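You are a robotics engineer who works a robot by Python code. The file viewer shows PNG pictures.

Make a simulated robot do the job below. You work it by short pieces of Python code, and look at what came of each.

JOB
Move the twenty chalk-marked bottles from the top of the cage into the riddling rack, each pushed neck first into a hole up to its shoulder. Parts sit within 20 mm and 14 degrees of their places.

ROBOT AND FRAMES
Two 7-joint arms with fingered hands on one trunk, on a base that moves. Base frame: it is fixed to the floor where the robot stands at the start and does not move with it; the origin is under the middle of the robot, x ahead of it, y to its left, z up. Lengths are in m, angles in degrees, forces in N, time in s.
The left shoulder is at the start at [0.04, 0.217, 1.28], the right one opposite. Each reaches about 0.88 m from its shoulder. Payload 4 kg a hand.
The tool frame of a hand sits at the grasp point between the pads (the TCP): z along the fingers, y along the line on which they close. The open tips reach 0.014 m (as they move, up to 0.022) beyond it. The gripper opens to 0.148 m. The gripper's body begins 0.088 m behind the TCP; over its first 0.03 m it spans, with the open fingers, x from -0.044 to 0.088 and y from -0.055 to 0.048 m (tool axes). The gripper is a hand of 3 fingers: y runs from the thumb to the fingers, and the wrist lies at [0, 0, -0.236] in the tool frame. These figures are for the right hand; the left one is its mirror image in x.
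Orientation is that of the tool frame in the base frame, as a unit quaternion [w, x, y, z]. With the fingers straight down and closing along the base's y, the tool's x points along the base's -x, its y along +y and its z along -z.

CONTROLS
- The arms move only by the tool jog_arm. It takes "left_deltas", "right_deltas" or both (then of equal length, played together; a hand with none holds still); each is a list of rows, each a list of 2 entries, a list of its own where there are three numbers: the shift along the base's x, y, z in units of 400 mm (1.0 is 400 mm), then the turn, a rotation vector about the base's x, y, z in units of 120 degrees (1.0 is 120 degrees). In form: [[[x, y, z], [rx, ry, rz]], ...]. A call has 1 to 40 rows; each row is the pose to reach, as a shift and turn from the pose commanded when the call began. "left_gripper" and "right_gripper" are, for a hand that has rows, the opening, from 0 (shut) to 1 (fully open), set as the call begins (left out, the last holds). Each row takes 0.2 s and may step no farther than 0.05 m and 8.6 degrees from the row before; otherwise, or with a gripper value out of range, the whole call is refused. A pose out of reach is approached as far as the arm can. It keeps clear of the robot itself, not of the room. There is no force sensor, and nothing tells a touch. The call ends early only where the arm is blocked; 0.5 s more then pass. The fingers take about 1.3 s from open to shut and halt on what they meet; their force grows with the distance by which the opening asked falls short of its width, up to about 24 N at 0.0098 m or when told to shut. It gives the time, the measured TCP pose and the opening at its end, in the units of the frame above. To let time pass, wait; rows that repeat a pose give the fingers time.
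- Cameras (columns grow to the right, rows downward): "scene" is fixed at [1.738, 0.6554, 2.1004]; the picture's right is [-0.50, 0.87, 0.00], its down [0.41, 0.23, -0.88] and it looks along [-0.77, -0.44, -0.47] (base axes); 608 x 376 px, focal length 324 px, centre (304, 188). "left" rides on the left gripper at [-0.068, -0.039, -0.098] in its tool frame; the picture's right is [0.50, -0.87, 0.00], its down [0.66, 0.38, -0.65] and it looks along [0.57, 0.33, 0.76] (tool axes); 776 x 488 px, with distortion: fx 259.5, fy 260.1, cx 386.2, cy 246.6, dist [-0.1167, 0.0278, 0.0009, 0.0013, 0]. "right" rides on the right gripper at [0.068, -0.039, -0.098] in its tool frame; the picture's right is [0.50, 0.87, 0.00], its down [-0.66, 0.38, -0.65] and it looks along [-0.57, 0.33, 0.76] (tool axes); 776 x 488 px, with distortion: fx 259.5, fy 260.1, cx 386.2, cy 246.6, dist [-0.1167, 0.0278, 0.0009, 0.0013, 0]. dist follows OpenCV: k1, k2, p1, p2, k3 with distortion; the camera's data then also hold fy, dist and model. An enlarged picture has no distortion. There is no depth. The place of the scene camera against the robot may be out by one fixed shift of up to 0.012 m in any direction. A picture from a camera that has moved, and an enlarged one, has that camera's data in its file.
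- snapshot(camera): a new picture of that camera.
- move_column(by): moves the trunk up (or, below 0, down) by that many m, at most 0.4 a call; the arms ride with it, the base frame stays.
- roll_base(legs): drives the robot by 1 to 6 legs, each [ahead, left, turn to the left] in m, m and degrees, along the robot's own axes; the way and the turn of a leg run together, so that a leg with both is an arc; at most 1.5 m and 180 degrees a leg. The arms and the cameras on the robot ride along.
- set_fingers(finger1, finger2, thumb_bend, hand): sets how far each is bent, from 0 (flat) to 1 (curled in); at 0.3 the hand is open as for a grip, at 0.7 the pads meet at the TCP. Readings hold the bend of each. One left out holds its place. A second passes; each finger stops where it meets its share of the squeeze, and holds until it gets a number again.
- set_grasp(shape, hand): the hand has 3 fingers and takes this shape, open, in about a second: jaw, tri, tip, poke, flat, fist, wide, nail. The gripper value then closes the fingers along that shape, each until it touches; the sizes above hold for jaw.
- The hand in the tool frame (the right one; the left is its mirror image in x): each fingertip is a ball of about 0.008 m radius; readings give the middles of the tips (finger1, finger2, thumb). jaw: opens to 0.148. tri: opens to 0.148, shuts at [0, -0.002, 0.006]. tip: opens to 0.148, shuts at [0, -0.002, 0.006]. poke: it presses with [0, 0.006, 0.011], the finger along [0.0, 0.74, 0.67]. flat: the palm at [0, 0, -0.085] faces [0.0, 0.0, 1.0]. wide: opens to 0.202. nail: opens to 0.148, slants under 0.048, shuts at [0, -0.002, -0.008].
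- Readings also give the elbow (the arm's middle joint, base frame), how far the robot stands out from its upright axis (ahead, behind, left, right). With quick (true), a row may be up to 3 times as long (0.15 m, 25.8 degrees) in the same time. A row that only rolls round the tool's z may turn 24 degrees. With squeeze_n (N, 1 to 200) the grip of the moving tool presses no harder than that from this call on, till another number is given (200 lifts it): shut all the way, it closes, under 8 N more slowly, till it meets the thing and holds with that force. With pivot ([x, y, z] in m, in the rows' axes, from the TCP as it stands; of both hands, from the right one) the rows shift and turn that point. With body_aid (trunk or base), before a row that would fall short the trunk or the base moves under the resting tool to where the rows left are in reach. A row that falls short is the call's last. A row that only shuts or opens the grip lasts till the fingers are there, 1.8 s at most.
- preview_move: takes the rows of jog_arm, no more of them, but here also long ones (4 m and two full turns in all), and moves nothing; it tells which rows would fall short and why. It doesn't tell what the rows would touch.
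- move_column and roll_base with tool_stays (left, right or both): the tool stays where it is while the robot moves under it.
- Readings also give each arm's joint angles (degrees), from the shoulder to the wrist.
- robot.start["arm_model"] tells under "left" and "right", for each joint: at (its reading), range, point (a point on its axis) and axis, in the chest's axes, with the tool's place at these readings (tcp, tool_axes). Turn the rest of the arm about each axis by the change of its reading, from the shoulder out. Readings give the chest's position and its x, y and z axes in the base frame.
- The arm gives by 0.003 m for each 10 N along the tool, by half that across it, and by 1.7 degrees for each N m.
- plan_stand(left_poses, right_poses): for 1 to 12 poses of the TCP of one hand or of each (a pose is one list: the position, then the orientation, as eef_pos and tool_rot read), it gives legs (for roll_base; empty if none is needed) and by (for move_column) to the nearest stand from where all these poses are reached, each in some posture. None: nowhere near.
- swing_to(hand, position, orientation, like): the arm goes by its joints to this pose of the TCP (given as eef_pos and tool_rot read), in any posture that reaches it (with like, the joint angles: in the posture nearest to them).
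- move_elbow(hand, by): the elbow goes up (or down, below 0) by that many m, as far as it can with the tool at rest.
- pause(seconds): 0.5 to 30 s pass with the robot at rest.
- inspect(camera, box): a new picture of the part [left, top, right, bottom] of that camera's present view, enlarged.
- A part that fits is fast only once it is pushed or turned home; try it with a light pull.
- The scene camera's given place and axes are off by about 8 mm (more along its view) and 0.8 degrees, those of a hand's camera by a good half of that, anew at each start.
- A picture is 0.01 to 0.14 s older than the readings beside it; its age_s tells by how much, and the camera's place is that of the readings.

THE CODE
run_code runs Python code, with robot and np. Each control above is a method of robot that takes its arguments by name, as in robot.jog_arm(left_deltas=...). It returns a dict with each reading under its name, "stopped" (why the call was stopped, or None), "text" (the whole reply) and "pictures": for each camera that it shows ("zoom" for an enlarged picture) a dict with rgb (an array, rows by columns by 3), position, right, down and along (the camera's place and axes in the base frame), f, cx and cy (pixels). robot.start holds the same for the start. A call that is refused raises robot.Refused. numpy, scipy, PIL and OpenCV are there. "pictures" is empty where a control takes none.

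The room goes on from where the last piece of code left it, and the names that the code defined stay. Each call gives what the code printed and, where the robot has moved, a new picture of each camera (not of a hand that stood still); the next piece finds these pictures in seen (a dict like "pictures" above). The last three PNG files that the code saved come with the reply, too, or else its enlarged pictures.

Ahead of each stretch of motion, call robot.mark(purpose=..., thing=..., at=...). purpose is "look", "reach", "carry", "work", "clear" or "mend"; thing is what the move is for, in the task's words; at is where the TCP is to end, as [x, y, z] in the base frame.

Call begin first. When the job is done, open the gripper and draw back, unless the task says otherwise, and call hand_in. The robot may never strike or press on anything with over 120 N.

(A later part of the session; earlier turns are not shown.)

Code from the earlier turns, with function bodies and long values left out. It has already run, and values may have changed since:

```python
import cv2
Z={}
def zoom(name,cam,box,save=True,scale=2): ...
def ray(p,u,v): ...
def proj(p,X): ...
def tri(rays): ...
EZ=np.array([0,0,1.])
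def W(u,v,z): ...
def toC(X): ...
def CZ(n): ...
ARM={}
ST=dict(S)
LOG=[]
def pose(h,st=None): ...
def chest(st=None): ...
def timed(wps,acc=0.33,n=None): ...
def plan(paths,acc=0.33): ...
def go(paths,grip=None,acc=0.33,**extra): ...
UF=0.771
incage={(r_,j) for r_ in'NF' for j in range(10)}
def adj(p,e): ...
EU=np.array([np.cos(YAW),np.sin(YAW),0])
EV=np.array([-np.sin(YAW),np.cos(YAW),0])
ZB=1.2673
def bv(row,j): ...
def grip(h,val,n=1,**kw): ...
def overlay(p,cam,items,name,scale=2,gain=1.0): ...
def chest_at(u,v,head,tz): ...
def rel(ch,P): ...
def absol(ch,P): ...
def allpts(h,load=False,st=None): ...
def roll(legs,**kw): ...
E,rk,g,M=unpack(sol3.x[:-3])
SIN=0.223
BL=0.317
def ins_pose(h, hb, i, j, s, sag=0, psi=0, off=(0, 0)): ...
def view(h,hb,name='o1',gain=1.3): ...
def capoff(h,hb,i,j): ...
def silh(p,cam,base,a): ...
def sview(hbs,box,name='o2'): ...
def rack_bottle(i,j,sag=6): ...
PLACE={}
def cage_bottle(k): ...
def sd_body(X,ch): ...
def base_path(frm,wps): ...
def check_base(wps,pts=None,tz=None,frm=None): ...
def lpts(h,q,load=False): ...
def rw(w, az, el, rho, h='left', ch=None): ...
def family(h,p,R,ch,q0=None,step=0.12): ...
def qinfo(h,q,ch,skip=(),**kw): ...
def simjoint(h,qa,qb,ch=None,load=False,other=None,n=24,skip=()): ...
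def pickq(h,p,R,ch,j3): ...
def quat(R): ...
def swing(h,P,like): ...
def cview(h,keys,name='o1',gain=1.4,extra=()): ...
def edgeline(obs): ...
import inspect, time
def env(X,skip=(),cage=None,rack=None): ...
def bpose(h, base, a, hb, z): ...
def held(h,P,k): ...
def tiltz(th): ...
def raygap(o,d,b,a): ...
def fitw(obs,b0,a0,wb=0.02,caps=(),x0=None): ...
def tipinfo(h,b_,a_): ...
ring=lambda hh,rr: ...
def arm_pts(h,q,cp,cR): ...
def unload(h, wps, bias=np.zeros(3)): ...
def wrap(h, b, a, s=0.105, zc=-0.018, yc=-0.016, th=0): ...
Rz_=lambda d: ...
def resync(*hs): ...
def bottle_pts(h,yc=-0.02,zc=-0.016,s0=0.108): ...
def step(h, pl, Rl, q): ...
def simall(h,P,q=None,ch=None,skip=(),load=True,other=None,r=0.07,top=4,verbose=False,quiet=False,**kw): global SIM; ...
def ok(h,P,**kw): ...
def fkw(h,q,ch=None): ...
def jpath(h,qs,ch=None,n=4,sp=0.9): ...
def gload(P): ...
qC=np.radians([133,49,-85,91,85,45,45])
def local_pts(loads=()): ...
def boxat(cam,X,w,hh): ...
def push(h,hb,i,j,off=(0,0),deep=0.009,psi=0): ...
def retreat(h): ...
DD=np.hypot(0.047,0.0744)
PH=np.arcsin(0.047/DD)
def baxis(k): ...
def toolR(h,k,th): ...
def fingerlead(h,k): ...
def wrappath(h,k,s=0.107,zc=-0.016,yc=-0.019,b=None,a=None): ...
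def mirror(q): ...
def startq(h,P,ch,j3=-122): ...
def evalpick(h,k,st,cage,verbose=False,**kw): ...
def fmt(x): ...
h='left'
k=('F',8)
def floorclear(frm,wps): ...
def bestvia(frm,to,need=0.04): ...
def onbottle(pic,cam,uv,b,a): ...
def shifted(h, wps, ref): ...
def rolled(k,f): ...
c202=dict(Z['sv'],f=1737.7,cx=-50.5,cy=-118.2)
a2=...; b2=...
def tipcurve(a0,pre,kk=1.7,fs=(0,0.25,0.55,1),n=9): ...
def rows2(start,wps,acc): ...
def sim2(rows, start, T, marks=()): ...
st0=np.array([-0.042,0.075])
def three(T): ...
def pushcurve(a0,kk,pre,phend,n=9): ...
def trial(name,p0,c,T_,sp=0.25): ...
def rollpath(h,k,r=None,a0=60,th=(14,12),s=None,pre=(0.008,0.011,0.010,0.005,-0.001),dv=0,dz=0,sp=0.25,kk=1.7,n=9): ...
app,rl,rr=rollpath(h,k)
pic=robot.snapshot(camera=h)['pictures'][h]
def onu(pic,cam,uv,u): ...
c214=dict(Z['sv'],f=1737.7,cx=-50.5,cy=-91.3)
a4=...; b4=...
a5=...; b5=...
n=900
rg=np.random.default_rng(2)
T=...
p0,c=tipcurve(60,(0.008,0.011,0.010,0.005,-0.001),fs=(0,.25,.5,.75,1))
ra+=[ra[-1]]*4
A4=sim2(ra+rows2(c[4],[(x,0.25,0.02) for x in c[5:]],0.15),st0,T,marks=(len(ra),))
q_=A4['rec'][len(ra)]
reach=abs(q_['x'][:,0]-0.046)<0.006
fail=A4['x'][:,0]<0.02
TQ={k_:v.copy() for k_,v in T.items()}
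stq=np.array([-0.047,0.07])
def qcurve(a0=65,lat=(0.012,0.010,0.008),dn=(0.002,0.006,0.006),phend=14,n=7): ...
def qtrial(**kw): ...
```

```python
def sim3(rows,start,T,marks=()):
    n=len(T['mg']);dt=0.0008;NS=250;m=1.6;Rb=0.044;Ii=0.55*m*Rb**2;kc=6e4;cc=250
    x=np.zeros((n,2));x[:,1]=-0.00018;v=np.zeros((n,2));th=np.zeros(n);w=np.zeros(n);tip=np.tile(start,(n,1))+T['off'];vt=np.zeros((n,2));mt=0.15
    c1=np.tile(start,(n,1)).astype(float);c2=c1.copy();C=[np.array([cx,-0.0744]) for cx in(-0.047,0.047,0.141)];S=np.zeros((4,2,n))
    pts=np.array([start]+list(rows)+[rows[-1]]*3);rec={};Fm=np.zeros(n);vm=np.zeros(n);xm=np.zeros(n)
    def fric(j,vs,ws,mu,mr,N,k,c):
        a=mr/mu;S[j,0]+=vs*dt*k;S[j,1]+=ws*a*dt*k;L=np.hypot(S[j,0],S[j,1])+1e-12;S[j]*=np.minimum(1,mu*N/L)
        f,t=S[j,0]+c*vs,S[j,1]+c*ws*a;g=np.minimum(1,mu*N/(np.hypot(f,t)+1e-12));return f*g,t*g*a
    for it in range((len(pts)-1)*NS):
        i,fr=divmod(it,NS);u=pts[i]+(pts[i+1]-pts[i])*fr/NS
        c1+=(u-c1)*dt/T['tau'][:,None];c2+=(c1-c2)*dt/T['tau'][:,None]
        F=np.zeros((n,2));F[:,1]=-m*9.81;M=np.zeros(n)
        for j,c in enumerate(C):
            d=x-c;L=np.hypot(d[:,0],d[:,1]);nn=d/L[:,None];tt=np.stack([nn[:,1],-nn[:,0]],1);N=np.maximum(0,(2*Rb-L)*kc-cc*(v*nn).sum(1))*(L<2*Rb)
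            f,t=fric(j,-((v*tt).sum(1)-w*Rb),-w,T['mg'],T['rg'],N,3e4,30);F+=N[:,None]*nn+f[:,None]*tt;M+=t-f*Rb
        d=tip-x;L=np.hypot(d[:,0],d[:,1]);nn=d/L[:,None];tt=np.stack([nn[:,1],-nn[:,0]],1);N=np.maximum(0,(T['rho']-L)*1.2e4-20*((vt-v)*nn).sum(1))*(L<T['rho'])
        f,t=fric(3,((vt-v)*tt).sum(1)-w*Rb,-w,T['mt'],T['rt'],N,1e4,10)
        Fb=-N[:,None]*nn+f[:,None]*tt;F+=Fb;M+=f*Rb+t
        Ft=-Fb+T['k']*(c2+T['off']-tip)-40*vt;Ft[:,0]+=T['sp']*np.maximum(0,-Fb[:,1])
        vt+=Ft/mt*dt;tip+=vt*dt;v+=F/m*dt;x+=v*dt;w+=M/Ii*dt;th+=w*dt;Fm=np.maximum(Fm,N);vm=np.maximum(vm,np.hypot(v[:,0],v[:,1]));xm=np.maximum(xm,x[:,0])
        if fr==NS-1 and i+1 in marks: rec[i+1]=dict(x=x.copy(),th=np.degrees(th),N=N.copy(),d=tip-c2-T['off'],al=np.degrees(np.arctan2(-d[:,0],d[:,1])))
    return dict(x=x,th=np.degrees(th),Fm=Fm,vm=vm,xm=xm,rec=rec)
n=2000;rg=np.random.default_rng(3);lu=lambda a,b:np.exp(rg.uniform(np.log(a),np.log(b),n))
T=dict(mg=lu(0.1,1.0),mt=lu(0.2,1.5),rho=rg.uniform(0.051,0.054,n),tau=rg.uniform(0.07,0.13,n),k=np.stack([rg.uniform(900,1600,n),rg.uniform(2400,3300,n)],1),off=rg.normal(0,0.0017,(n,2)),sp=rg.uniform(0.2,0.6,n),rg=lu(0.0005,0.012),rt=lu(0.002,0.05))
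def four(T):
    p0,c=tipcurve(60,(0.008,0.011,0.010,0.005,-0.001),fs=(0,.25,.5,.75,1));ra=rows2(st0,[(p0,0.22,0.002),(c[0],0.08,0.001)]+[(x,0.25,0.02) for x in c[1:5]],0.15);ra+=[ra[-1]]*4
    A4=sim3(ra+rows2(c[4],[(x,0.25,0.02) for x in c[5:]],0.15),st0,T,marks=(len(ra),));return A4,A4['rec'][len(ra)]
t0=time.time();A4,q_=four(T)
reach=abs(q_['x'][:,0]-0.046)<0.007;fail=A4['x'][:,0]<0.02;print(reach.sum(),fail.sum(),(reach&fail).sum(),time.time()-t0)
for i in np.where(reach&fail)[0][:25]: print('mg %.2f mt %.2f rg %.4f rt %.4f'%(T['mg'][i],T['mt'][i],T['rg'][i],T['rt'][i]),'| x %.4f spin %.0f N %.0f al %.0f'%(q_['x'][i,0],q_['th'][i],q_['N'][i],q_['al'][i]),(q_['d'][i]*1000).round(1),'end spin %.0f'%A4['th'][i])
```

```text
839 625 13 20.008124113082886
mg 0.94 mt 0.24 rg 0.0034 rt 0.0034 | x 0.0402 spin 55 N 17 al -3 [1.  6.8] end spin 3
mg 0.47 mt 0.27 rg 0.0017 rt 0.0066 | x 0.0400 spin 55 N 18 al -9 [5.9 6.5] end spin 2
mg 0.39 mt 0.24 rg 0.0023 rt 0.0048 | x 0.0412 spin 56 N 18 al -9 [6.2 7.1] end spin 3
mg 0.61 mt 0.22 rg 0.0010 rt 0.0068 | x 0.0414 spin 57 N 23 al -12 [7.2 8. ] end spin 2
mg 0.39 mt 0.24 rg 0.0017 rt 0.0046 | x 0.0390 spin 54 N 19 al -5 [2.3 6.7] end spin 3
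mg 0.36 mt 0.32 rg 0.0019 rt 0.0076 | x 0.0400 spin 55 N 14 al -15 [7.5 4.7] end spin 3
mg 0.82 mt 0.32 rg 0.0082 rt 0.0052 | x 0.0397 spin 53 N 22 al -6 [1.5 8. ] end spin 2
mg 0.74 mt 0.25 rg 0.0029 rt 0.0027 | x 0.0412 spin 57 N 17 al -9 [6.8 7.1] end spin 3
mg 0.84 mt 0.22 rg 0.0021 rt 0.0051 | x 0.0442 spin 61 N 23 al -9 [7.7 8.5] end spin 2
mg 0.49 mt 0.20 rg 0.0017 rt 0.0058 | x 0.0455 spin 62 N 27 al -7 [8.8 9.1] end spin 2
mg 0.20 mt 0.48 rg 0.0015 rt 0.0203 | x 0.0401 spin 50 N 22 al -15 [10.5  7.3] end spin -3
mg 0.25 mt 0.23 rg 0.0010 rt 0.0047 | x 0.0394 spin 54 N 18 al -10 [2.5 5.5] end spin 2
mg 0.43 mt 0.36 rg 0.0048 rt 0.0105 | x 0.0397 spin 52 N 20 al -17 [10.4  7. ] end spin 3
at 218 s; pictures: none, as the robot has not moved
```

```python
gi=np.where(reach&fail)[0];n=390
TQ={k_:np.repeat(v[gi],30,0).copy() for k_,v in T.items()}
for k_ in('mg','mt','rg','rt'): TQ[k_]*=np.exp(rg.normal(0,0.08,n))
TQ['mt'][2::3]=rg.uniform(0.5,1.3,n//3)
TQ['sp']=-rg.uniform(0,0.4,n);TQ['k']=np.stack([rg.uniform(700,1500,n),rg.uniform(2000,3300,n)],1);TQ['off']=rg.normal(0,0.0018,(n,2))
def qcurve(a0=65,lat=(0.012,0.010,0.008),dn=(0.002,0.006,0.006),phend=14,n=7):
    out=[]
    for ph in np.linspace(-PH,np.radians(phend),n):
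        al=np.radians(a0)-1.65*(ph+PH);g=[-PH,-PH/2,0];out.append([0.047+DD*np.sin(ph)-0.052*np.sin(al)+np.interp(ph,g,lat),DD*np.cos(ph)-0.0744+0.052*np.cos(al)-np.interp(ph,g,dn)])
    return np.array([-0.052*np.sin(np.radians(a0)),0.052*np.cos(np.radians(a0))]),np.array(out)
def qtrial(p0=None,c=None,**kw):
    if c is None: p0,c=qcurve(**kw)
    A=sim3(rows2(stq,[(p0,0.22,0.002),(c[0],0.15,0.002)]+[(x,0.25,0.02) for x in c[1:]]+[(c[-1]+[0.01,0.02],0.3)],0.15)+[c[-1]+[0.01,0.02]]*2,stq,TQ);okk=abs(A['x'][:,0]-0.094)<0.012;hi=np.arange(n)%3==2
    print(kw or (c*1000).round().tolist(),'ok low %.2f high %.2f'%(okk[~hi].mean(),okk[hi].mean()),'F %.0f %.0f'%(np.median(A['Fm']),A['Fm'].max()),'v %.2f %.2f'%(np.median(A['vm']),A['vm'].max()),'xmax %.3f'%A['xm'].max(),'stuck',((A['x'][:,0]>0.02)&~okk).sum());return A
t0=time.time()
for kw in[{},dict(lat=(0.018,0.016,0.012)),dict(lat=(0.018,0.016,0.012),dn=(0.002,0.009,0.009)),dict(lat=(0.024,0.02,0.012),dn=(0.002,0.009,0.009)),dict(lat=(0.018,0.016,0.012),dn=(0.004,0.012,0.012)),dict(lat=(0.018,0.016,0.012),dn=(0.002,0.009,0.009),phend=6)]: _=qtrial(**kw)
print(time.time()-t0)
```

```text
[[-35.0, 20.0], [-20.0, 34.0], [-2.0, 44.0], [19.0, 53.0], [40.0, 58.0], [63.0, 59.0], [87.0, 56.0]] ok low 0.30 high 1.00 F 18 31 v 0.36 0.43 xmax 0.104 stuck 5
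{'lat': (0.018, 0.016, 0.012)} ok low 0.57 high 1.00 F 20 32 v 0.36 0.46 xmax 0.107 stuck 11
{'lat': (0.018, 0.016, 0.012), 'dn': (0.002, 0.009, 0.009)} ok low 0.73 high 1.00 F 25 38 v 0.36 0.49 xmax 0.110 stuck 16
{'lat': (0.024, 0.02, 0.012), 'dn': (0.002, 0.009, 0.009)} ok low 0.80 high 1.00 F 26 38 v 0.36 0.50 xmax 0.110 stuck 13
{'lat': (0.018, 0.016, 0.012), 'dn': (0.004, 0.012, 0.012)} ok low 0.88 high 1.00 F 29 44 v 0.35 0.52 xmax 0.111 stuck 7
{'lat': (0.018, 0.016, 0.012), 'dn': (0.002, 0.009, 0.009), 'phend': 6} ok low 0.66 high 0.96 F 24 38 v 0.39 0.49 xmax 0.110 stuck 26
21.85583782196045
at 218 s; pictures: none, as the robot has not moved
```

```python
def sim3b(ROWS,start,T):
    # as sim3, with one row list per case
    global _R
    src=SIM3B;return _sim3b(ROWS,start,T)
s_=inspect.getsource(sim3).replace('def sim3(','def _sim3b(').replace("pts=np.array([start]+list(rows)+[rows[-1]]*3)","pts=rows")
exec(s_);SIM3B=s_
sub=np.r_[np.where(np.arange(n)%3!=2)[0][::7],np.where(np.arange(n)%3==2)[0][::13]];ns=len(sub)
p0,cb=qcurve(lat=(0.02,0.018,0.012),dn=(0.003,0.011,0.011),phend=16)
def evalpop(Cs):
    RW=[[stq]+rows2(stq,[(p0,0.22,0.002),(c[0],0.15,0.002)]+[(x,0.25,0.02) for x in c[1:]]+[(c[-1]+[0.01,0.02],0.3)],0.15) for c in Cs];L=max(map(len,RW))+4
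    A=np.array([r_+[r_[-1]]*(L-len(r_)) for r_ in RW]);A=np.repeat(A,ns,0).transpose(1,0,2)
    T_={k_:np.concatenate([v[sub]]*len(Cs)) for k_,v in TQ.items()};o=_sim3b(A,stq,T_)
    okk=(abs(o['x'][:,0]-0.094)<0.02).reshape(len(Cs),ns);Fm=o['Fm'].reshape(len(Cs),ns);xm=np.minimum(o['xm'],0.06).reshape(len(Cs),ns)
    return okk.mean(1)+0.3*xm.mean(1)/0.06-0.012*np.maximum(0,Fm-30).mean(1),okk.mean(1),Fm.max(1)
mu=cb.copy();sg=np.full_like(cb,0.005);t0=time.time()
for it in range(4):
    Cs=[mu]+[mu+sg*(rg.normal(size=cb.shape)*0.6+rg.normal(size=(1,2))*0.6) for _ in range(35)];sc,o_,f_=evalpop(Cs);el=np.argsort(-sc)[:7]
    print(it,sc[0].round(3),o_[0].round(2),f_[0].round(),'best',sc[el[0]].round(3),o_[el[0]].round(2),f_[el[0]].round());mu=np.mean([Cs[i] for i in el],0);sg*=0.85
print((mu*1000).round().tolist(),(cb*1000).round().tolist(),time.time()-t0)
```

```text
0 1.196 0.92 36.0 best 1.253 0.98 40.0
1 1.256 0.98 38.0 best 1.265 0.98 36.0
2 1.261 0.98 37.0 best 1.286 1.0 38.0
3 1.27 0.98 35.0 best 1.294 1.0 36.0
[[-31.0, 10.0], [-14.0, 26.0], [7.0, 40.0], [26.0, 47.0], [47.0, 54.0], [72.0, 55.0], [94.0, 49.0]] [[-27.0, 19.0], [-11.0, 31.0], [8.0, 40.0], [27.0, 49.0], [48.0, 53.0], [72.0, 54.0], [96.0, 49.0]] 88.20971083641052
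at 218 s; pictures: none, as the robot has not moved
```

```python
muQ=mu.copy();TQ_Q=TQ
TL={k_:np.repeat(v[gi],30,0).copy() for k_,v in T.items()}
for k_ in('mg','mt','rg','rt','sp'): TL[k_]*=np.exp(rg.normal(0,0.08,n))
TL['off']=0.5*TL['off']+rg.normal(0,0.0017,(n,2));TQ=TL;sub=np.arange(0,n,8);ns=len(sub)
p0=np.array([-0.052*np.sin(np.radians(64)),0.052*np.cos(np.radians(64))])
mu=np.array([[-31,12],[-17,27],[0,40],[18,48],[38,54],[60,56],[82,54]])/1000;sg=np.full_like(mu,0.004);t0=time.time()
for it in range(4):
    Cs=[mu]+[mu+sg*(rg.normal(size=mu.shape)*0.6+rg.normal(size=(1,2))*0.6) for _ in range(35)];sc,o_,f_=evalpop(Cs);el=np.argsort(-sc)[:7]
    print(it,sc[0].round(3),o_[0].round(2),f_[0].round(),'best',sc[el[0]].round(3),o_[el[0]].round(2),f_[el[0]].round());mu=np.mean([Cs[i] for i in el],0);sg*=0.85
print((mu*1000).round().tolist(),time.time()-t0);muL=mu.copy()
A=qtrial(p0,muL)
print((tipcurve(60,(0.008,0.011,0.010,0.005,-0.001),fs=(0,.25,.5,.75,1))[1]*1000).round().tolist())
```

```text
0 1.13 0.92 51.0 best 1.247 1.0 46.0
1 1.217 0.98 48.0 best 1.29 1.0 36.0
2 1.251 0.98 42.0 best 1.295 1.0 36.0
3 1.293 1.0 38.0 best 1.298 1.0 35.0
[[-40.0, 1.0], [-22.0, 22.0], [-6.0, 37.0], [10.0, 45.0], [29.0, 48.0], [54.0, 50.0], [78.0, 51.0]] 102.25945997238159
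[[-40.0, 1.0], [-22.0, 22.0], [-6.0, 37.0], [10.0, 45.0], [29.0, 48.0], [54.0, 50.0], [78.0, 51.0]] ok low 1.00 high 1.00 F 23 68 v 0.40 0.44 xmax 0.104 stuck 0
[[-38.0, 22.0], [-20.0, 35.0], [0.0, 45.0], [21.0, 52.0], [43.0, 55.0], [66.0, 57.0], [89.0, 54.0], [113.0, 46.0], [134.0, 34.0]]
at 218 s; pictures: none, as the robot has not moved
```

```python
s_=SIM3B.replace("S=np.zeros((4,2,n))","S=np.zeros((5,2,n))").replace("        vt+=Ft/mt*dt;","""        d2=tip-NB;L2=np.hypot(d2[:,0],d2[:,1]);n2=d2/L2[:,None];t2=np.stack([n2[:,1],-n2[:,0]],1);N2=np.maximum(0,(T['rho']-L2)*8e3-20*(vt*n2).sum(1))*(L2<T['rho'])
        f2,_=fric(4,-(vt*t2).sum(1),0*w,T['mt'],T['rt'],N2,1e4,10);Ft+=N2[:,None]*n2+f2[:,None]*t2
        vt+=Ft/mt*dt;""")
NB=np.array([-0.095,0.0]);exec(s_);SIM3B=s_
mu=np.array([[-36,13],[-22,22],[-6,36],[10,45],[29,49],[54,51],[78,51]])/1000;sg=np.full_like(mu,0.003);t0=time.time()
for it in range(4):
    Cs=[mu]+[mu+sg*(rg.normal(size=mu.shape)*0.6+rg.normal(size=(1,2))*0.6) for _ in range(31)];sc,o_,f_=evalpop(Cs);el=np.argsort(-sc)[:7]
    print(it,sc[0].round(3),o_[0].round(2),f_[0].round(),'best',sc[el[0]].round(3),o_[el[0]].round(2),f_[el[0]].round());mu=np.mean([Cs[i] for i in el],0);sg*=0.85
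print((mu*1000).round().tolist(),time.time()-t0);muL=mu.copy()
def full(c,T_,lift=(0.01,0.02)):
    RW=[stq]+rows2(stq,[(p0,0.22,0.002),(c[0],0.15,0.002)]+[(x,0.25,0.02) for x in c[1:]]+[(c[-1]+lift,0.3)],0.15);RW+=[RW[-1]]*5
    o=_sim3b(np.array(RW),stq,T_);okk=abs(o['x'][:,0]-0.094)<0.02;print('ok %.3f F %.0f %.0f v %.2f xmax %.3f'%(okk.mean(),np.median(o['Fm']),o['Fm'].max(),o['vm'].max(),o['xm'].max()));return o
_=full(muL,TL);_=full(muL,TQ_Q);_=full(muQ,TL);_=full(muQ,TQ_Q)
```

```text
0 1.191 0.98 49.0 best 1.228 0.98 46.0
1 1.195 0.98 49.0 best 1.226 1.0 48.0
2 1.216 0.98 45.0 best 1.243 0.98 41.0
3 1.234 0.98 42.0 best 1.247 0.98 40.0
[[-39.0, 9.0], [-27.0, 22.0], [-9.0, 36.0], [7.0, 46.0], [26.0, 52.0], [53.0, 52.0], [74.0, 51.0]] 92.77848768234253
ok 0.974 F 30 52 v 0.45 xmax 0.107
ok 0.890 F 28 46 v 0.47 xmax 0.108
ok 0.995 F 41 64 v 0.50 xmax 0.110
ok 0.985 F 27 42 v 0.51 xmax 0.109
at 218 s; pictures: none, as the robot has not moved
```

```python
def capu(pic,cam,uv,k):
    # base u of a bottle lying in its valley, from its cap's middle
    b,a=cage_bottle(k);o,d=ray(adj(pic,E[cam]),*uv);X,_=tri([(o,d),(b,a)]);return toC(X-a*(BL-0.003)).round(4)
print(capu(pic,'L',(1134/2,613/2),k),capu(pic,'L',(995/2,572/2),k))
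print('mark s',[onbottle(Z['sv'],'S',np.array(uv)/2,W(UF,bv(*k),ZB),-EU) for uv in[(275,492),(294,517),(345,415),(362,438)]])
CL=np.array([[-37,10],[-22,23],[-4,37],[14,46],[34,52],[58,53],[80,51]])/1000
_=full(CL,TL)
def rollpath(h,k,c,r,s,th,dv=0,dz=0,sp=0.25,trail=False):
    fl=fingerlead(h,k)!=trail;lead=np.array([0,r/2 if fl else -r,0.006]);b,a=cage_bottle(k);G=b+a*s+dv*EV+dz*EZ
    def at(x,t):
        R=toolR(h,k,t);return G+EV*x[0]+EZ*x[1]-R@lead,R
    pa=at(p0+[0.001,0.002],th[0]);app=[(pa[0]+0.04*EZ-0.008*EU*(k[0]=='F'),pa[1],0.7,0.02),(*pa,0.22,0.002)]
    out=[(*at(x,t),0.15 if i==0 else sp,0.002 if i==0 else 0.02) for i,(x,t) in enumerate(zip(c,np.linspace(*th,len(c))))]+[(*at(c[-1]+[0.012,0.02],th[1]),0.3)]
    return app,out
PLACE[k]=(W(0.777,bv(*k),ZB),-EU)
app,rl=rollpath(h,k,CL,0.061,0.084,(16,12));p,R=pose(h)
pth=[(p+0.03*EZ-0.012*EU-0.02*EV,R,0.7,0.02)]+app+rl
ok(h,timed([(p,R,1)]+pth,acc=0.15),load=False,r=0.061,top=4);print(min(np.degrees(q[3]) for q in SIM['Q']))
```

```text
[0.7776 0.3077 1.2665] [0.857  0.3374 1.261 ]
mark s [(np.float64(0.0112), np.float64(37.9)), (np.float64(0.0117), np.float64(53.0)), (np.float64(0.067), np.float64(38.3)), (np.float64(0.0672), np.float64(52.5))]
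ok 0.992 F 34 52 v 0.46 xmax 0.108
{'deg': [123, 42, -130, 11, -114, 144, -148], 'err': 0.0029, 'margin': (8.9, 4, 27), 'dq': 13, 'n': 28, 'elb': [0.44, 0.37, 1.47], 'clear': [('hand-F8', (-0.02, 15, 10)), ('hand-F7', (-0.005, 14, 20)), ('hand-F6', (0.02, 13, 20)), ('arm-gate', (0.036, 13, 1))]}
Traceback (most recent call last):
  File "code134", line 18, in <module>
    ok(h,timed([(p,R,1)]+pth,acc=0.15),load=False,r=0.061,top=4);print(min(np.degrees(q[3]) for q in SIM['Q']))
    ~~^^^^^^^^^^^^^^^^^^^^^^^^^^^^^^^^^^^^^^^^^^^^^^^^^^^^^^^^^^
  File "code97", line 40, in ok
    q=simall(h,P,**kw);assert SIM['err']<1e-3,'out of reach';return q
                              ^^^^^^^^^^^^^^^
AssertionError: out of reach
at 218 s; pictures: none, as the robot has not moved
```

```python
PLACE[k]=(W(0.779,bv(*k),ZB),-EU)
app,rl=rollpath(h,k,CL,0.061,0.087,(16,12));rl[-1]=(rl[-1][0]-0.012*EU,*rl[-1][1:])
pth=[(p+0.028*EZ-0.014*EU-0.02*EV,R,0.7,0.02)]+app+rl
ok(h,timed([(p,R,1)]+pth,acc=0.15),load=False,r=0.061,top=4);print(min(np.degrees(q[3]) for q in SIM['Q']))
resync();r=go({h:pth},acc=0.15);print(ST[h+'_fingertips'],ST[h+'_bend'])
zoom('sv','scene',[335,205,415,275],save=False)
overlay(Z['sv'],'S',[(silh(Z['sv'],'S',*rolled(k,1)),(255,0,0))],'o2',gain=1.5)
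```

```text
{'deg': [129, 49, -125, 29, -115, 138, -133], 'err': 0.0001, 'margin': (19.6, 3, 0), 'dq': 6, 'n': 28, 'elb': [0.42, 0.42, 1.48], 'clear': [('hand-F8', (-0.02, 15, 0)), ('hand-F7', (-0.005, 14, 20)), ('hand-F6', (0.02, 13, 20)), ('hand-lowF', (0.035, 13, 0))]}
25.81901923672255
left C [0.6801 0.3695 1.3497] err(tool) mm [-0.1 -0.2  0.9] deg [ 0.04 -0.51  0.1 ] w 0.1065 q [131.7, 51.0, -126.9, 34.7, -111.5, 134.8, -128.3] elb [0.4122 0.4325 1.4848] t 223.8
[[-0.0533, 0.0299, 0.0062], [0.053, 0.0304, 0.0064], [0.0, -0.0618, 0.0063]] [0.41, 0.41, 0.41]
sv {'position': array([1.738 , 0.6554, 2.1004]), 'right': array([-0.4956,  0.8685,  0.    ]), 'down': array([ 0.4051,  0.2311, -0.8846]), 'along': array([-0.7683, -0.4384, -0.4664]), 'f': 1737.7, 'cx': -77.4, 'cy': -91.3, 'age_s': 0.038} (376, 608, 3)
at 224 s; pictures: scene, left, o2.png
```

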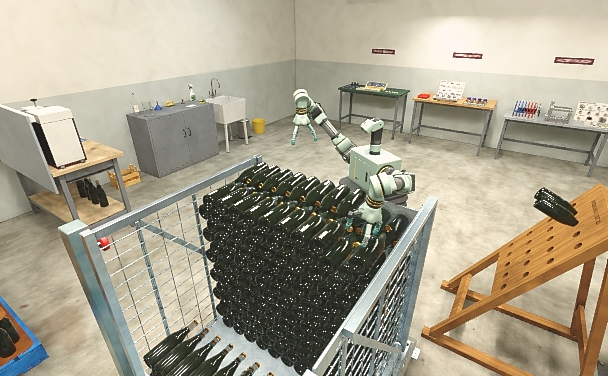

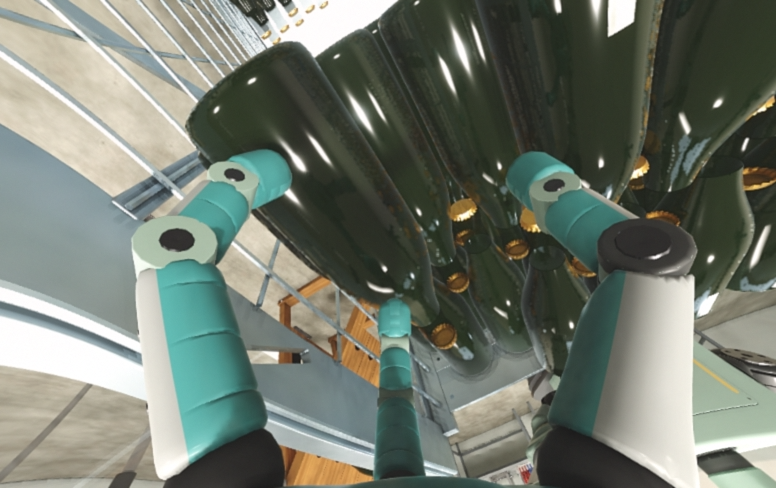

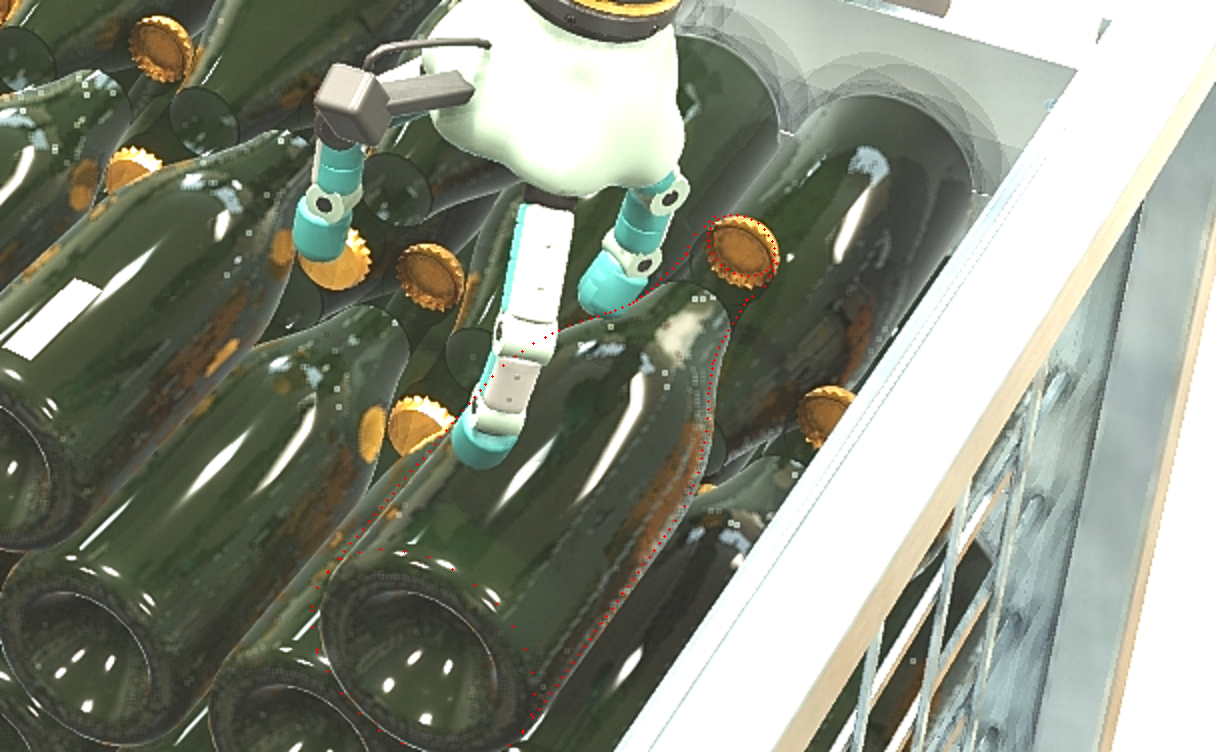

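```python
def findcap(pic,cam,X,maxoff=0.02):
    c=adj(pic,E[cam]);g=proj(c,X)[0];im=pic['rgb'].astype(float);r_,g_,b_=im[...,0],im[...,1],im[...,2]
    m=((r_>60)&(r_>1.2*g_)&(b_<0.5*r_)&(g_>0.42*r_)).astype(np.uint8);px=c['f']/((X-c['position'])@c['along'])
    m=cv2.morphologyEx(m,cv2.MORPH_CLOSE,np.ones((3,3),np.uint8));m=cv2.morphologyEx(m,cv2.MORPH_OPEN,np.ones((3,3),np.uint8));N_,lab,st_,ce=cv2.connectedComponentsWithStats(m)
    c_=[(np.hypot(*(ce[i]-g))/px,i) for i in range(1,N_) if st_[i,4]>0.25*np.pi*(0.015*px)**2]
    if not c_ or min(c_)[0]>maxoff: return None
    i=min(c_)[1];return ce[i],st_[i,4]/(np.pi*(0.0155*px)**2)
def locate(k,name='sv',save=True):
    b,a=cage_bottle(k);X=b+a*(BL-0.004);import io,contextlib
    with contextlib.redirect_stdout(io.StringIO()): zoom(name,'scene',boxat('scene',b+a*0.17,84,60),save=False)
    f=findcap(Z[name],'S',X)
    if f is not None:
        o,d=ray(CZ(name),*f[0]);Y,e=tri([(o,d),(b,a)]);du=(Y-X)@EU;print(k,'cap area %.2f miss %.1f mm, shift along u %.1f mm'%(f[1],2000*e[0],1000*du))
    else: du=None;print(k,'cap not found')
    if save: overlay(Z[name],'S',[(silh(Z[name],'S',b+(du or 0)*EU,a),(255,0,0))],'o2',gain=1.5,scale=1)
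    return du
PLACE[k]=rolled(k,1);du=locate(k);PLACE[k]=(PLACE[k][0]+du*EU,PLACE[k][1]);print(toC(PLACE[k][0]))
for kk_ in[('F',7),('N',8),('F',5)]: locate(kk_,'sv2',save=False)
b,a=cage_bottle(k);wp=wrappath(h,k,s=0.108,b=b,a=a);p,R=pose(h)
pth=[(wp[-1][0]+0.075*EZ-0.004*EV,wp[-1][1],0.45,0.02)]+wp
q2=simall(h,timed([(p,R,1)]+pth,acc=0.2),load=False,r=0.079,top=6);print(min(np.degrees(q[3]) for q in SIM['Q']))
```

```text
('F', 8) cap area 0.88 miss 1.8 mm, shift along u 0.8 mm
[0.7798 0.4005 1.2673]
('F', 7) cap not found
('N', 8) cap area 0.44 miss 7.5 mm, shift along u 0.8 mm
('F', 5) cap area 0.85 miss 0.5 mm, shift along u 1.1 mm
{'deg': [126, 62, -121, 55, -121, 125, -114], 'err': 0.0, 'margin': (18.7, 3, 3), 'dq': 4, 'n': 10, 'elb': [0.41, 0.48, 1.43], 'clear': [('hand-F8', (0.001, 9, 23)), ('hand-lowF', (0.002, 9, 10)), ('arm-railL', (0.01, 9, 5)), ('hand-railL', (0.034, 7, 10)), ('arm-gate', (0.037, 9, 1)), ('hand-stack', (0.047, 9, 0))]}
32.543601353726565
at 224 s; pictures: o2.png
```

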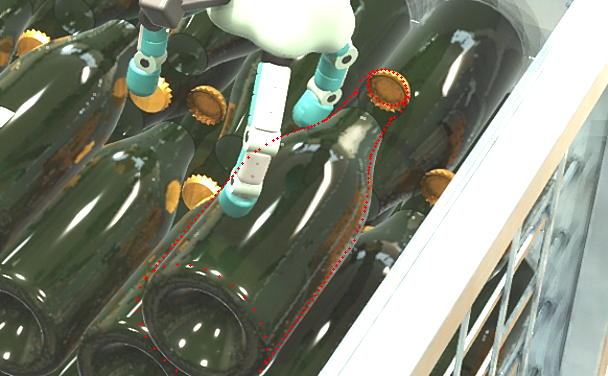

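```python
wp=wrappath(h,k,s=0.108,b=b+0.002*EV,a=a,yc=-0.0195)
pth=[(wp[-1][0]+0.078*EZ-0.002*EV-0.004*EU,wp[-1][1],0.45,0.015)]+wp
ok(h,timed([(p,R,1)]+pth,acc=0.2),load=False,r=0.08,top=3)
robot.mark(purpose='reach',thing='chalk-marked bottle 3',at=list(map(float,wp[-1][0])))
resync();r=go({h:pth},grip={h:0.97},acc=0.2);print(ST[h+'_fingertips'])
r=grip(h,0.0);tipinfo(h,b,a)
p,R=pose(h);HB={h:((b-p)@R,a@R)};print(HB[h][0]+0.108*HB[h][1])
```

```text
{'deg': [126, 62, -121, 55, -122, 125, -114], 'err': 0.0, 'margin': (18.1, 3, 3), 'dq': 4, 'n': 10, 'elb': [0.41, 0.48, 1.43], 'clear': [('hand-F8', (-0.002, 9, 23)), ('hand-lowF', (0.002, 9, 20)), ('arm-railL', (0.01, 9, 5))]}
left C [0.6693 0.4239 1.251 ] err(tool) mm [2.5 1.9 0.3] deg [-0.34  0.13  0.02] w 0.1446 q [129.9, 62.8, -127.1, 57.3, -117.9, 122.5, -112.4] elb [0.3989 0.4893 1.4412] t 226.3
[[-0.0685, 0.0396, 0.0052], [0.0685, 0.04, 0.0059], [0.0004, -0.0797, 0.0061]]
left C [0.6702 0.4231 1.2515] err(tool) mm [ 1.6  1.1 -0.2] deg [-0.34  0.01  0.02] w 0.1083 q [130.0, 62.8, -127.0, 57.5, -118.1, 122.3, -112.1] elb [0.3989 0.4893 1.4412] t 229.3
  tips [[-0.0447, 0.0261, 0.0065], [0.0549, 0.0323, 0.0066], [-0.0001, -0.0719, 0.0062]] [0.46, 0.4, 0.37]
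s 0.065 r 0.0535 dir [-0.    0.91 -0.41] [0.   0.91 0.42]
s 0.164 r 0.0593 dir [ 0.    0.93 -0.37] [0.   0.92 0.38]
s 0.11 r 0.0541 dir [-0.   -0.91 -0.41] [-0.   -0.91  0.41]
[-0.0016 -0.0225 -0.0159]
at 229 s; pictures: scene, left
```

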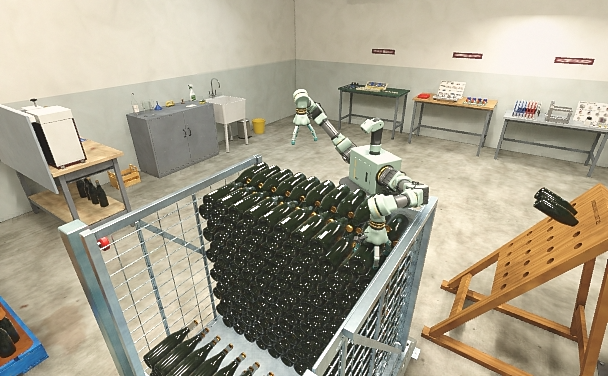

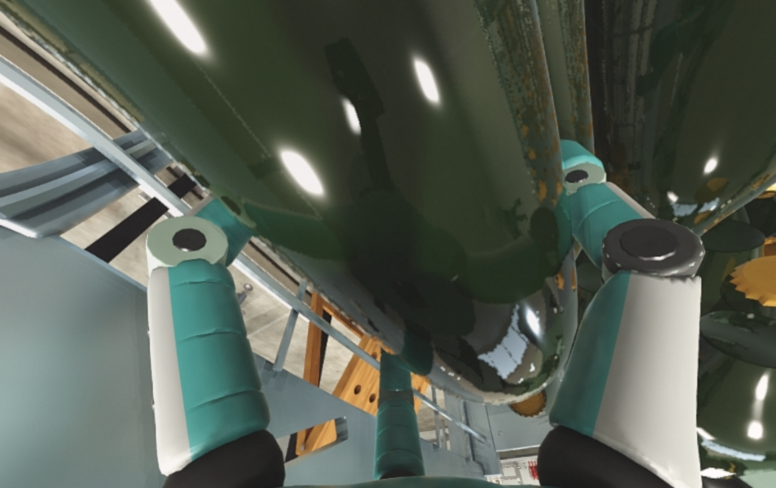

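```python
r=go({h:[(p+0.004*EZ-0.001*EV,R,0.1)]},acc=0.1);print(ST[h+'_fingertips'],ST[h+'_bend']);tipinfo(h,b,a)
```

```text
left C [0.6695 0.4208 1.2517] err(tool) mm [ 2.3 -0.2  3.6] deg [-0.79  0.37  0.02] w 0.0845 q [130.0, 62.4, -127.4, 57.4, -118.1, 123.0, -112.4] elb [0.3973 0.4893 1.4424] t 230.2
[[-0.0293, 0.0279, 0.0042], [0.0338, 0.0279, 0.0044], [0.0005, -0.0664, 0.005]] [0.54, 0.51, 0.42]
s 0.081 r 0.0521 dir [-0.    0.93 -0.38] [-0.    0.92  0.39]
s 0.144 r 0.052 dir [-0.    0.93 -0.37] [-0.    0.92  0.39]
s 0.111 r 0.0508 dir [ 0.   -0.91 -0.42] [-0.   -0.91  0.41]
at 230 s; pictures: scene, left
```

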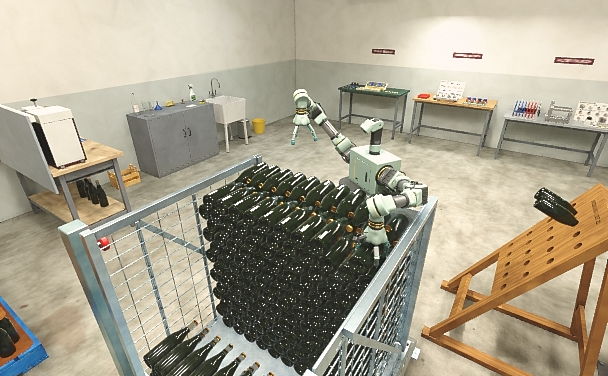

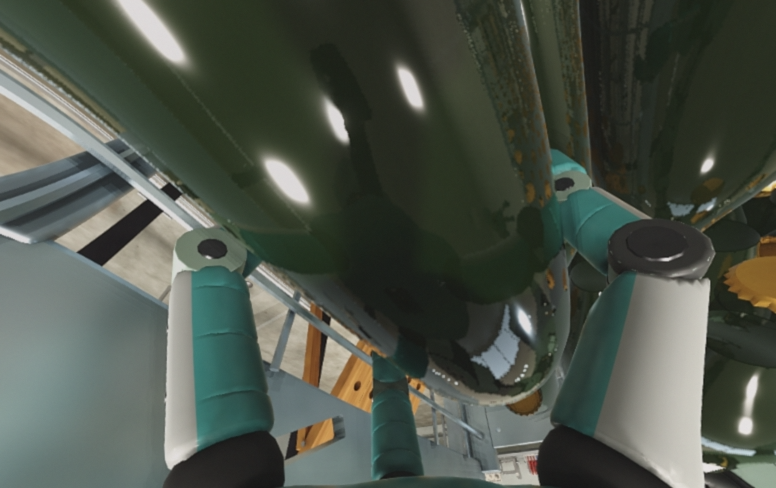

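```python
p,R=pose(h);HB={h:((b-p)@R,a@R)};incage.discard(k) if isinstance(incage,set) else incage.remove(k);PLACE.pop(k)
up1=[(p+0.05*EZ-0.012*EU,R,0.4,0.03),(p+0.14*EZ-0.13*EU-0.04*EV,R,0.8)]
q1=simall(h,timed([(p,R,1)]+up1),r=0.05)
for qc in([133,49,-85,91,85,45,45],[138,48,-90,88,88,45,45]):
    pth=up1+jpath(h,[q1,np.radians(qc)],n=6)
    P=timed([(p,R,1)]+pth,acc=0.25);q=simall(h,P[4:],q=q1,r=0.05,top=4,other=allpts('right'));print(gload(P))
def lead_roll(h,k,s=0.087):
    app,rl=rollpath(h,k,CL,0.061,s,(16,12))
    if k[0]=='F': rl[-1]=(rl[-1][0]-0.012*EU,*rl[-1][1:])
    return app,rl
def evalpick(h,k,st,cage,paths=None):
    ch=chest_at(*st,0.053);app,rl=paths or lead_roll(h,k);wp=wrappath(h,k,zc=-0.013)
    P=[w[:2] for w in app+rl[::2]+rl[-1:]+wp]+[(wp[-1][0]+0.06*EZ-0.01*EU,wp[-1][1])]
    q=startq(h,P[0],ch)
    if q is None: return None
    cg=[c for c in cage if c!=k];res={};j4=180;mm=180;lim=ARM[h]['lim']
    for p_,R_ in P:
        for _ in range(2): q,e=step(h,*rel(ch,(p_,R_)),q)
        if e>5e-4: return None
        A=arm_pts(h,q,*ch);j4=min(j4,np.degrees(q[3]));m=np.degrees(np.minimum(q-lim[:,0],lim[:,1]-q));m[3]=99;mm=min(mm,m.min())
        D=env(A[:,:3],skip=('low','board'),cage=cg,rack=());D['body']=np.r_[[1,1,1],sd_body(A[3:,:3],ch)]
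        for n_,d in D.items(): res[n_]=min(res.get(n_,1),(d-A[:,3]).min())
    n_=min(res,key=res.get);return round(j4),round(mm),n_,round(res[n_],3),np.round(np.degrees(q)).astype(int).tolist()
for hd in(20,25,30,35):
    print(hd,[fmt(evalpick('right',('N',8),(ub,0.13,hd),list(incage))) for ub in(-0.04,-0.08,-0.12)])
```

```text
{'deg': [159, 62, -134, 81, -132, 155, -113], 'err': 0.0, 'margin': (9.4, 6, 8), 'dq': 7, 'n': 9, 'elb': [0.34, 0.53, 1.5], 'clear': [('bot-lowF', (0.002, 0, 0)), ('hand-lowF', (0.01, 0, 10)), ('arm-railL', (0.022, 0, 5)), ('hand-railL', (0.032, 1, 5))]}
{'deg': [118, 46, -60, 91, 79, 29, 49], 'err': 0.0001, 'margin': (8.7, 6, 3), 'dq': 14, 'n': 35, 'elb': [0.43, 0.39, 1.47], 'clear': [('arm-railL', (0.033, 0, 4)), ('arm-N8', (0.042, 30, 1)), ('arm-gate', (0.042, 33, 1)), ('hand-railL', (0.056, 0, 15))]}
thumb 0.45 fingers 0.60 axial -0.95..-0.01
{'deg': [117, 43, -55, 88, 79, 22, 49], 'err': 0.0001, 'margin': (8.6, 6, 3), 'dq': 14, 'n': 35, 'elb': [0.44, 0.38, 1.48], 'clear': [('arm-railL', (0.033, 0, 4)), ('arm-N8', (0.042, 34, 1)), ('arm-gate', (0.043, 34, 1)), ('hand-railL', (0.056, 0, 13))]}
thumb 0.44 fingers 0.61 axial -0.95..-0.01
20 ['J4 69 m14 body 0.033 J7 145', 'J4 61 m14 body 0.034 J7 137', 'J4 50 m13 body 0.036 J7 127']
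25 ['J4 74 m17 body 0.043 J7 149', 'J4 67 m21 body 0.046 J7 142', 'J4 58 m20 body 0.047 J7 133']
30 ['J4 80 m12 body 0.056 J7 153', 'J4 73 m19 body 0.060 J7 147', 'J4 65 m25 body 0.062 J7 139']
35 ['J4 85 m8 N5 0.048 J7 157', 'J4 79 m15 gate 0.072 J7 151', 'J4 72 m23 body 0.078 J7 143']
at 230 s; pictures: none, as the robot has not moved
```

```python
up1=[(p+0.05*EZ-0.012*EU,R,0.4,0.03),(p+0.118*EZ-0.085*EU-0.02*EV,R,0.8)]
q1=simall(h,timed([(p,R,1)]+up1),r=0.05,quiet=True)
pl=up1+jpath(h,[q1,qC],n=6)
k2=('N',8);stand2=(-0.105,0.128,30);ch2=chest_at(*stand2,0.053);app2,rl2=lead_roll('right',k2)
hov2=(app2[0][0]+0.12*EZ-0.03*EU-0.13*EV,app2[0][1]);print(np.round(rel(ch2,hov2)[0],3))
pr=[(*absol(chest(),rel(ch2,hov2)),0.6)]
def both(paths,acc=0.25,loads=(),r=0.06,top=4,**kw):
    P=plan(paths,acc);X={};out={}
    for h_ in P:
        simall(h_,P[h_],load=h_ in loads,quiet=True,r=r,**kw);X[h_]=SIM['X']
    for h_ in P:
        o='left' if h_=='right' else 'right';out[h_]=ok(h_,P[h_],load=h_ in loads,other=X.get(o) or allpts(o,o in loads),r=r,top=top,**kw)
        if h_ in loads: print('  ',gload(P[h_]))
    return out
qq=both({'left':pl,'right':pr},loads=('left',),top=6)
LPn=np.vstack([lpts('left',qq['left'],True),lpts('right',qq['right'])]);print(check_base([stand2],LPn))
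q_=simall('right',timed([(*hov2,1)]+app2+rl2,acc=0.15),q=qq['right'],ch=ch2,load=False,r=0.061,skip=(k2,),top=6,other=np.column_stack([ch2[0]+lpts('left',qq['left'],True)[:,:3]@ch2[1].T,lpts('left',qq['left'],True)[:,3]]))
```

```text
[ 0.322 -0.27   0.132]
{'deg': [116, 45, -57, 91, 78, 26, 50], 'err': 0.0001, 'margin': (16.0, 3, 4), 'dq': 10, 'n': 39, 'elb': [0.44, 0.38, 1.47], 'clear': [('bot-lowF', (0.002, 0, 0)), ('hand-lowF', (0.01, 0, 20)), ('arm-railL', (0.022, 0, 5)), ('bot-lowN', (0.033, 0, 3)), ('hand-railL', (0.034, 1, 5)), ('bot-stack', (0.036, 0, 0))]}
   thumb 0.44 fingers 0.67 axial -0.93..-0.01
{'deg': [161, 34, -127, 96, -102, 151, 103], 'err': 0.0001, 'margin': (9.3, 1, 38), 'dq': 1, 'n': 39, 'elb': [-0.1, -0.3, 1.63], 'clear': [('hand-N2', (0.156, 20, 10)), ('hand-N3', (0.167, 12, 10)), ('hand-body', (0.17, 38, 2)), ('hand-N1', (0.182, 28, 10)), ('hand-gate', (0.186, 38, 10)), ('hand-N4', (0.209, 22, 0))]}
base path [('railL', (0.02, 3)), ('column-gate', (0.029, 0)), ('outL', (0.041, 5)), ('gate', (0.053, 0)), ('N8', (0.066, 0))]
[[np.float64(-0.07383238131597074), np.float64(-0.0015070401751366294), np.float64(60.15795185934593)]]
{'deg': [128, 6, -110, 68, -98, 131, 128], 'err': 0.0001, 'margin': (10.6, 1, 0), 'dq': 5, 'n': 27, 'elb': [0.3, 0.1, 1.55], 'clear': [('hand-N7', (-0.005, 13, 20)), ('hand-N6', (0.02, 12, 20)), ('hand-gate', (0.034, 13, 0)), ('hand-lowN', (0.036, 13, 10)), ('hand-F7', (0.046, 12, 11)), ('hand-stack', (0.081, 13, 0))]}
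at 230 s; pictures: none, as the robot has not moved
```

```python
robot.mark(purpose='carry',thing='chalk-marked bottle 3',at=list(map(float,ins_pose('left',HB['left'],3,0,SIN)[0])))
resync('right');r=go({'left':pl,'right':pr},acc=0.25,grip={'right':0.72});print(ST['left_fingertips'],ST['left_bend'])
LP=local_pts(('left',))
for wps in([stand2],[(-0.12,0.04,0),stand2],[(-0.16,0.07,-5),stand2]): print(np.round(check_base(wps,LP),2).tolist())
```

```text
left C [0.3915 0.1266 1.9   ] err(tool) mm [-0.1  0.5 -0.8] deg [-0.11  0.14 -0.27] w 0.0786 q [122.7, 47.3, -67.1, 90.2, 79.4, 32.8, 50.4] elb [0.4186 0.4013 1.4848] t 239.5
right C [ 0.1084 -0.2673  1.4639] err(tool) mm [ 1.8 -2.2 -0.6] deg [-0.07  0.17 -0.09] w 0.1047 q [158.3, 36.3, -120.8, 96.8, -110.5, 159.7, 99.2] elb [-0.0988 -0.311   1.615 ] t 239.5
[[-0.0215, 0.0189, 0.003], [0.0293, 0.0246, 0.0048], [0.0007, -0.0693, 0.0027]] [0.59, 0.54, 0.43]
base path [('column-gate', (0.029, 0)), ('railL', (0.03, 3)), ('outL', (0.041, 5)), ('gate', (0.057, 0)), ('N8', (0.073, 0))]
[[-0.07, -0.0, 60.15]]
base path [('column-gate', (0.033, 0)), ('outL', (0.052, 23)), ('gate', (0.054, 0)), ('railL', (0.054, 6)), ('N8', (0.062, 0))]
[[-0.06, -0.11, 30.15], [0.04, 0.08, 30.0]]
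base path [('column-gate', (0.035, 0)), ('outL', (0.052, 0)), ('railL', (0.053, 6)), ('gate', (0.055, 0)), ('N8', (0.063, 0))]
[[-0.1, -0.1, 25.15], [0.07, 0.05, 35.0]]
at 239 s; pictures: scene, right, left
```

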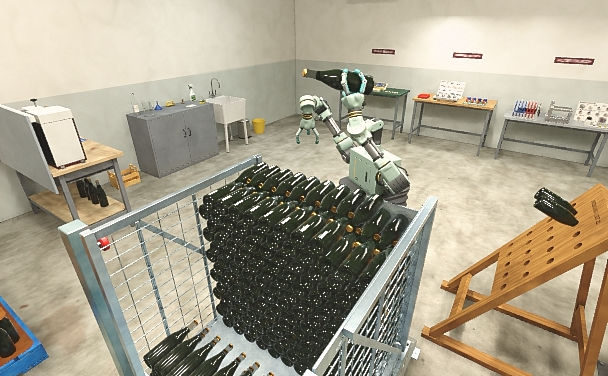

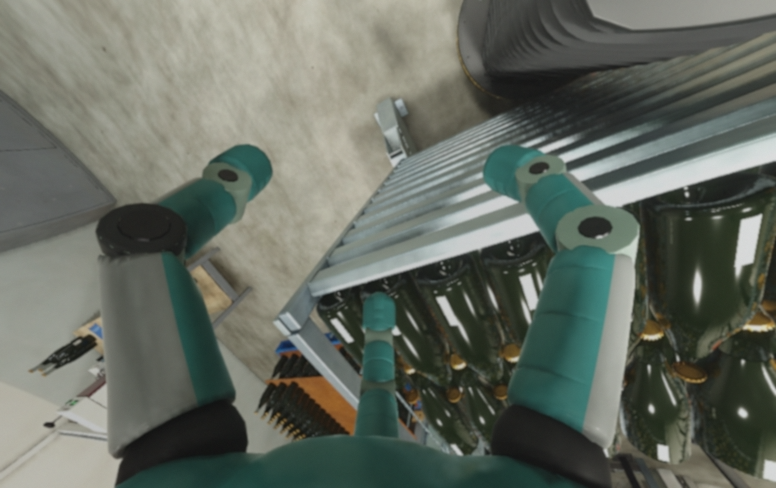

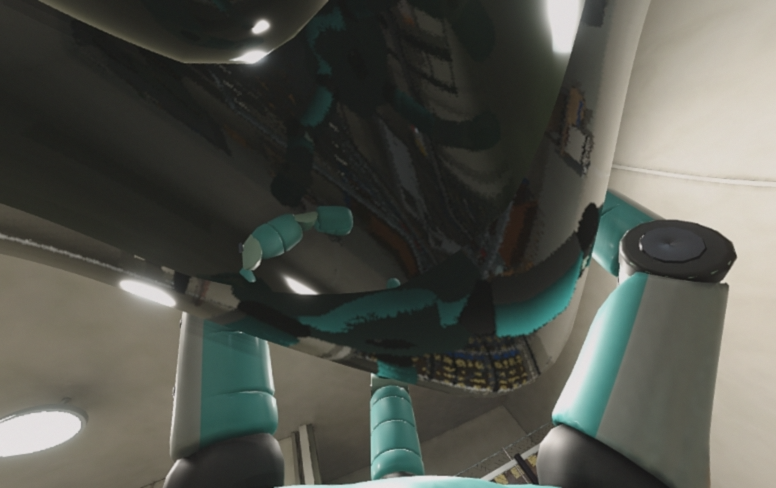

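```python
p,R=pose('left');hb=HB['left']
zoom('sv','scene',boxat('scene',p+R@(hb[0]+0.15*hb[1]),100,64),save=False)
overlay(Z['sv'],'S',[(silh(Z['sv'],'S',p+R@hb[0],R@hb[1]),(255,0,0))],'o2',gain=1.2)
zoom('Rv','right',[560,300,776,488],save=False)
pic=robot.snapshot(camera='left')['pictures']['left']
```

```text
sv {'position': array([1.738 , 0.6554, 2.1004]), 'right': array([-0.4956,  0.8685,  0.    ]), 'down': array([ 0.4051,  0.2311, -0.8846]), 'along': array([-0.7683, -0.4384, -0.4664]), 'f': 1900.6, 'cx': 98.4, 'cy': 828.4, 'age_s': 0.066} (376, 608, 3)
Rv {'position': array([ 0.0519, -0.2206,  1.5693]), 'right': array([ 0.5251,  0.8174, -0.2368]), 'down': array([ 0.7808, -0.352 ,  0.5161]), 'along': array([ 0.3385, -0.4559, -0.8231]), 'f': 588.1, 'cx': -246.7, 'cy': -127.3, 'age_s': 0.032} (487, 776, 3)
at 239 s; pictures: o2.png
```

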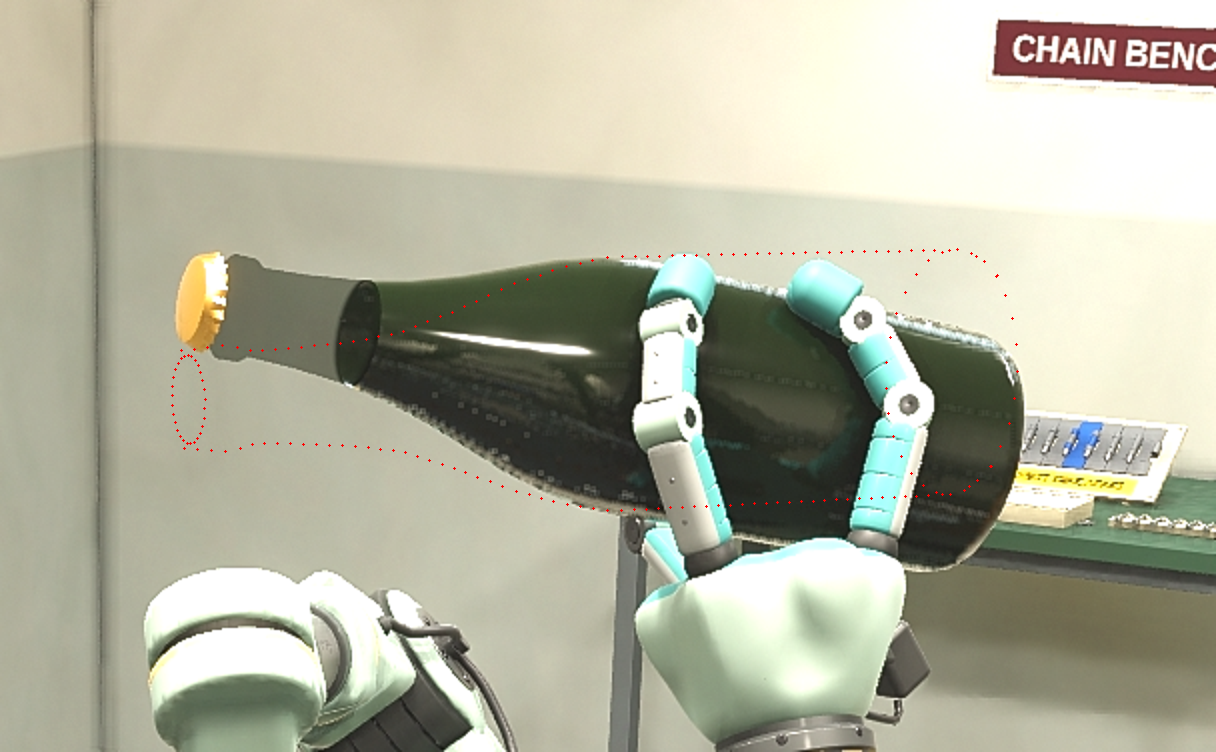

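```python
def fithand(h,obs,caps=(),wb=0.02,x0=None):
    p,R=pose(h);b,a=fitw(obs,p+R@HB[h][0],R@HB[h][1],caps=caps,wb=wb,x0=x0);HB[h]=((b-p)@R,a@R);hb=HB[h];s0=-hb[0][0]/hb[1][0]
    print(h,'s0 %.4f'%s0,'yc,zc',np.round((hb[0]+s0*hb[1])[1:],4),'tilt y,z',np.round(np.degrees(np.arcsin(hb[1][1:])),1));return b,a
b_,a_=fithand('left',[(Z['sv'],'S',np.array([(300,273),(420,281),(520,267),(620,260),(750,283),(950,323),(1023,420),(300,365),(420,425),(520,488),(600,513),(780,541),(920,570)])/2),(pic,'L',[(0,258),(100,288),(300,352),(470,392),(645,0),(625,110),(607,190),(560,340)])],caps=[(Z['sv'],'S',(203/2,303/2))],x0=[0,0,-5,0,20])
overlay(pic,'L',[(silh(pic,'L',b_,a_),(255,0,0))],'o1',gain=1.5,scale=1)
robot.mark(purpose='reach',thing='chalk-marked bottle 4',at=list(map(float,app2[1][0])))
r=roll(check_base([(-0.13,0.05,-2),stand2],local_pts(('left',))));resync()
h='right';k=k2;pic=cview(h,[('N',8),('N',7),('F',7)],name='o2',gain=1.6)
```

```text
base [0.3021 0.1815 1.8477] s=.11 [0.3911 0.1214 1.8713] axis [ 0.81  -0.546  0.214] res [-0.   0.8 -0.6 -1.5 -1.5 -0.9 -0.2 -2.2  3.1  3.7  1.5  0.3  1.9 -0.3 -0.3 -1.9 -8.6 -3.  -2.3 -2.1 -3.1  0.1  0.   0.1 -0.4]
left s0 0.1082 yc,zc [-0.0169 -0.0241] tilt y,z [ 3.8 10.3]
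base path [('column-gate', (0.033, 0)), ('outL', (0.052, 23)), ('gate', (0.054, 0)), ('railL', (0.054, 7)), ('N8', (0.062, 0))]
base (array([-0.1087,  0.1309]), np.float64(29.937235491783152)) [-0.0985, 0.1365, 26.0] out [0.445, 0.276, 0.545, 0.49] t 243.7
at 244 s; pictures: scene, right, left, o1.png, o2.png
```

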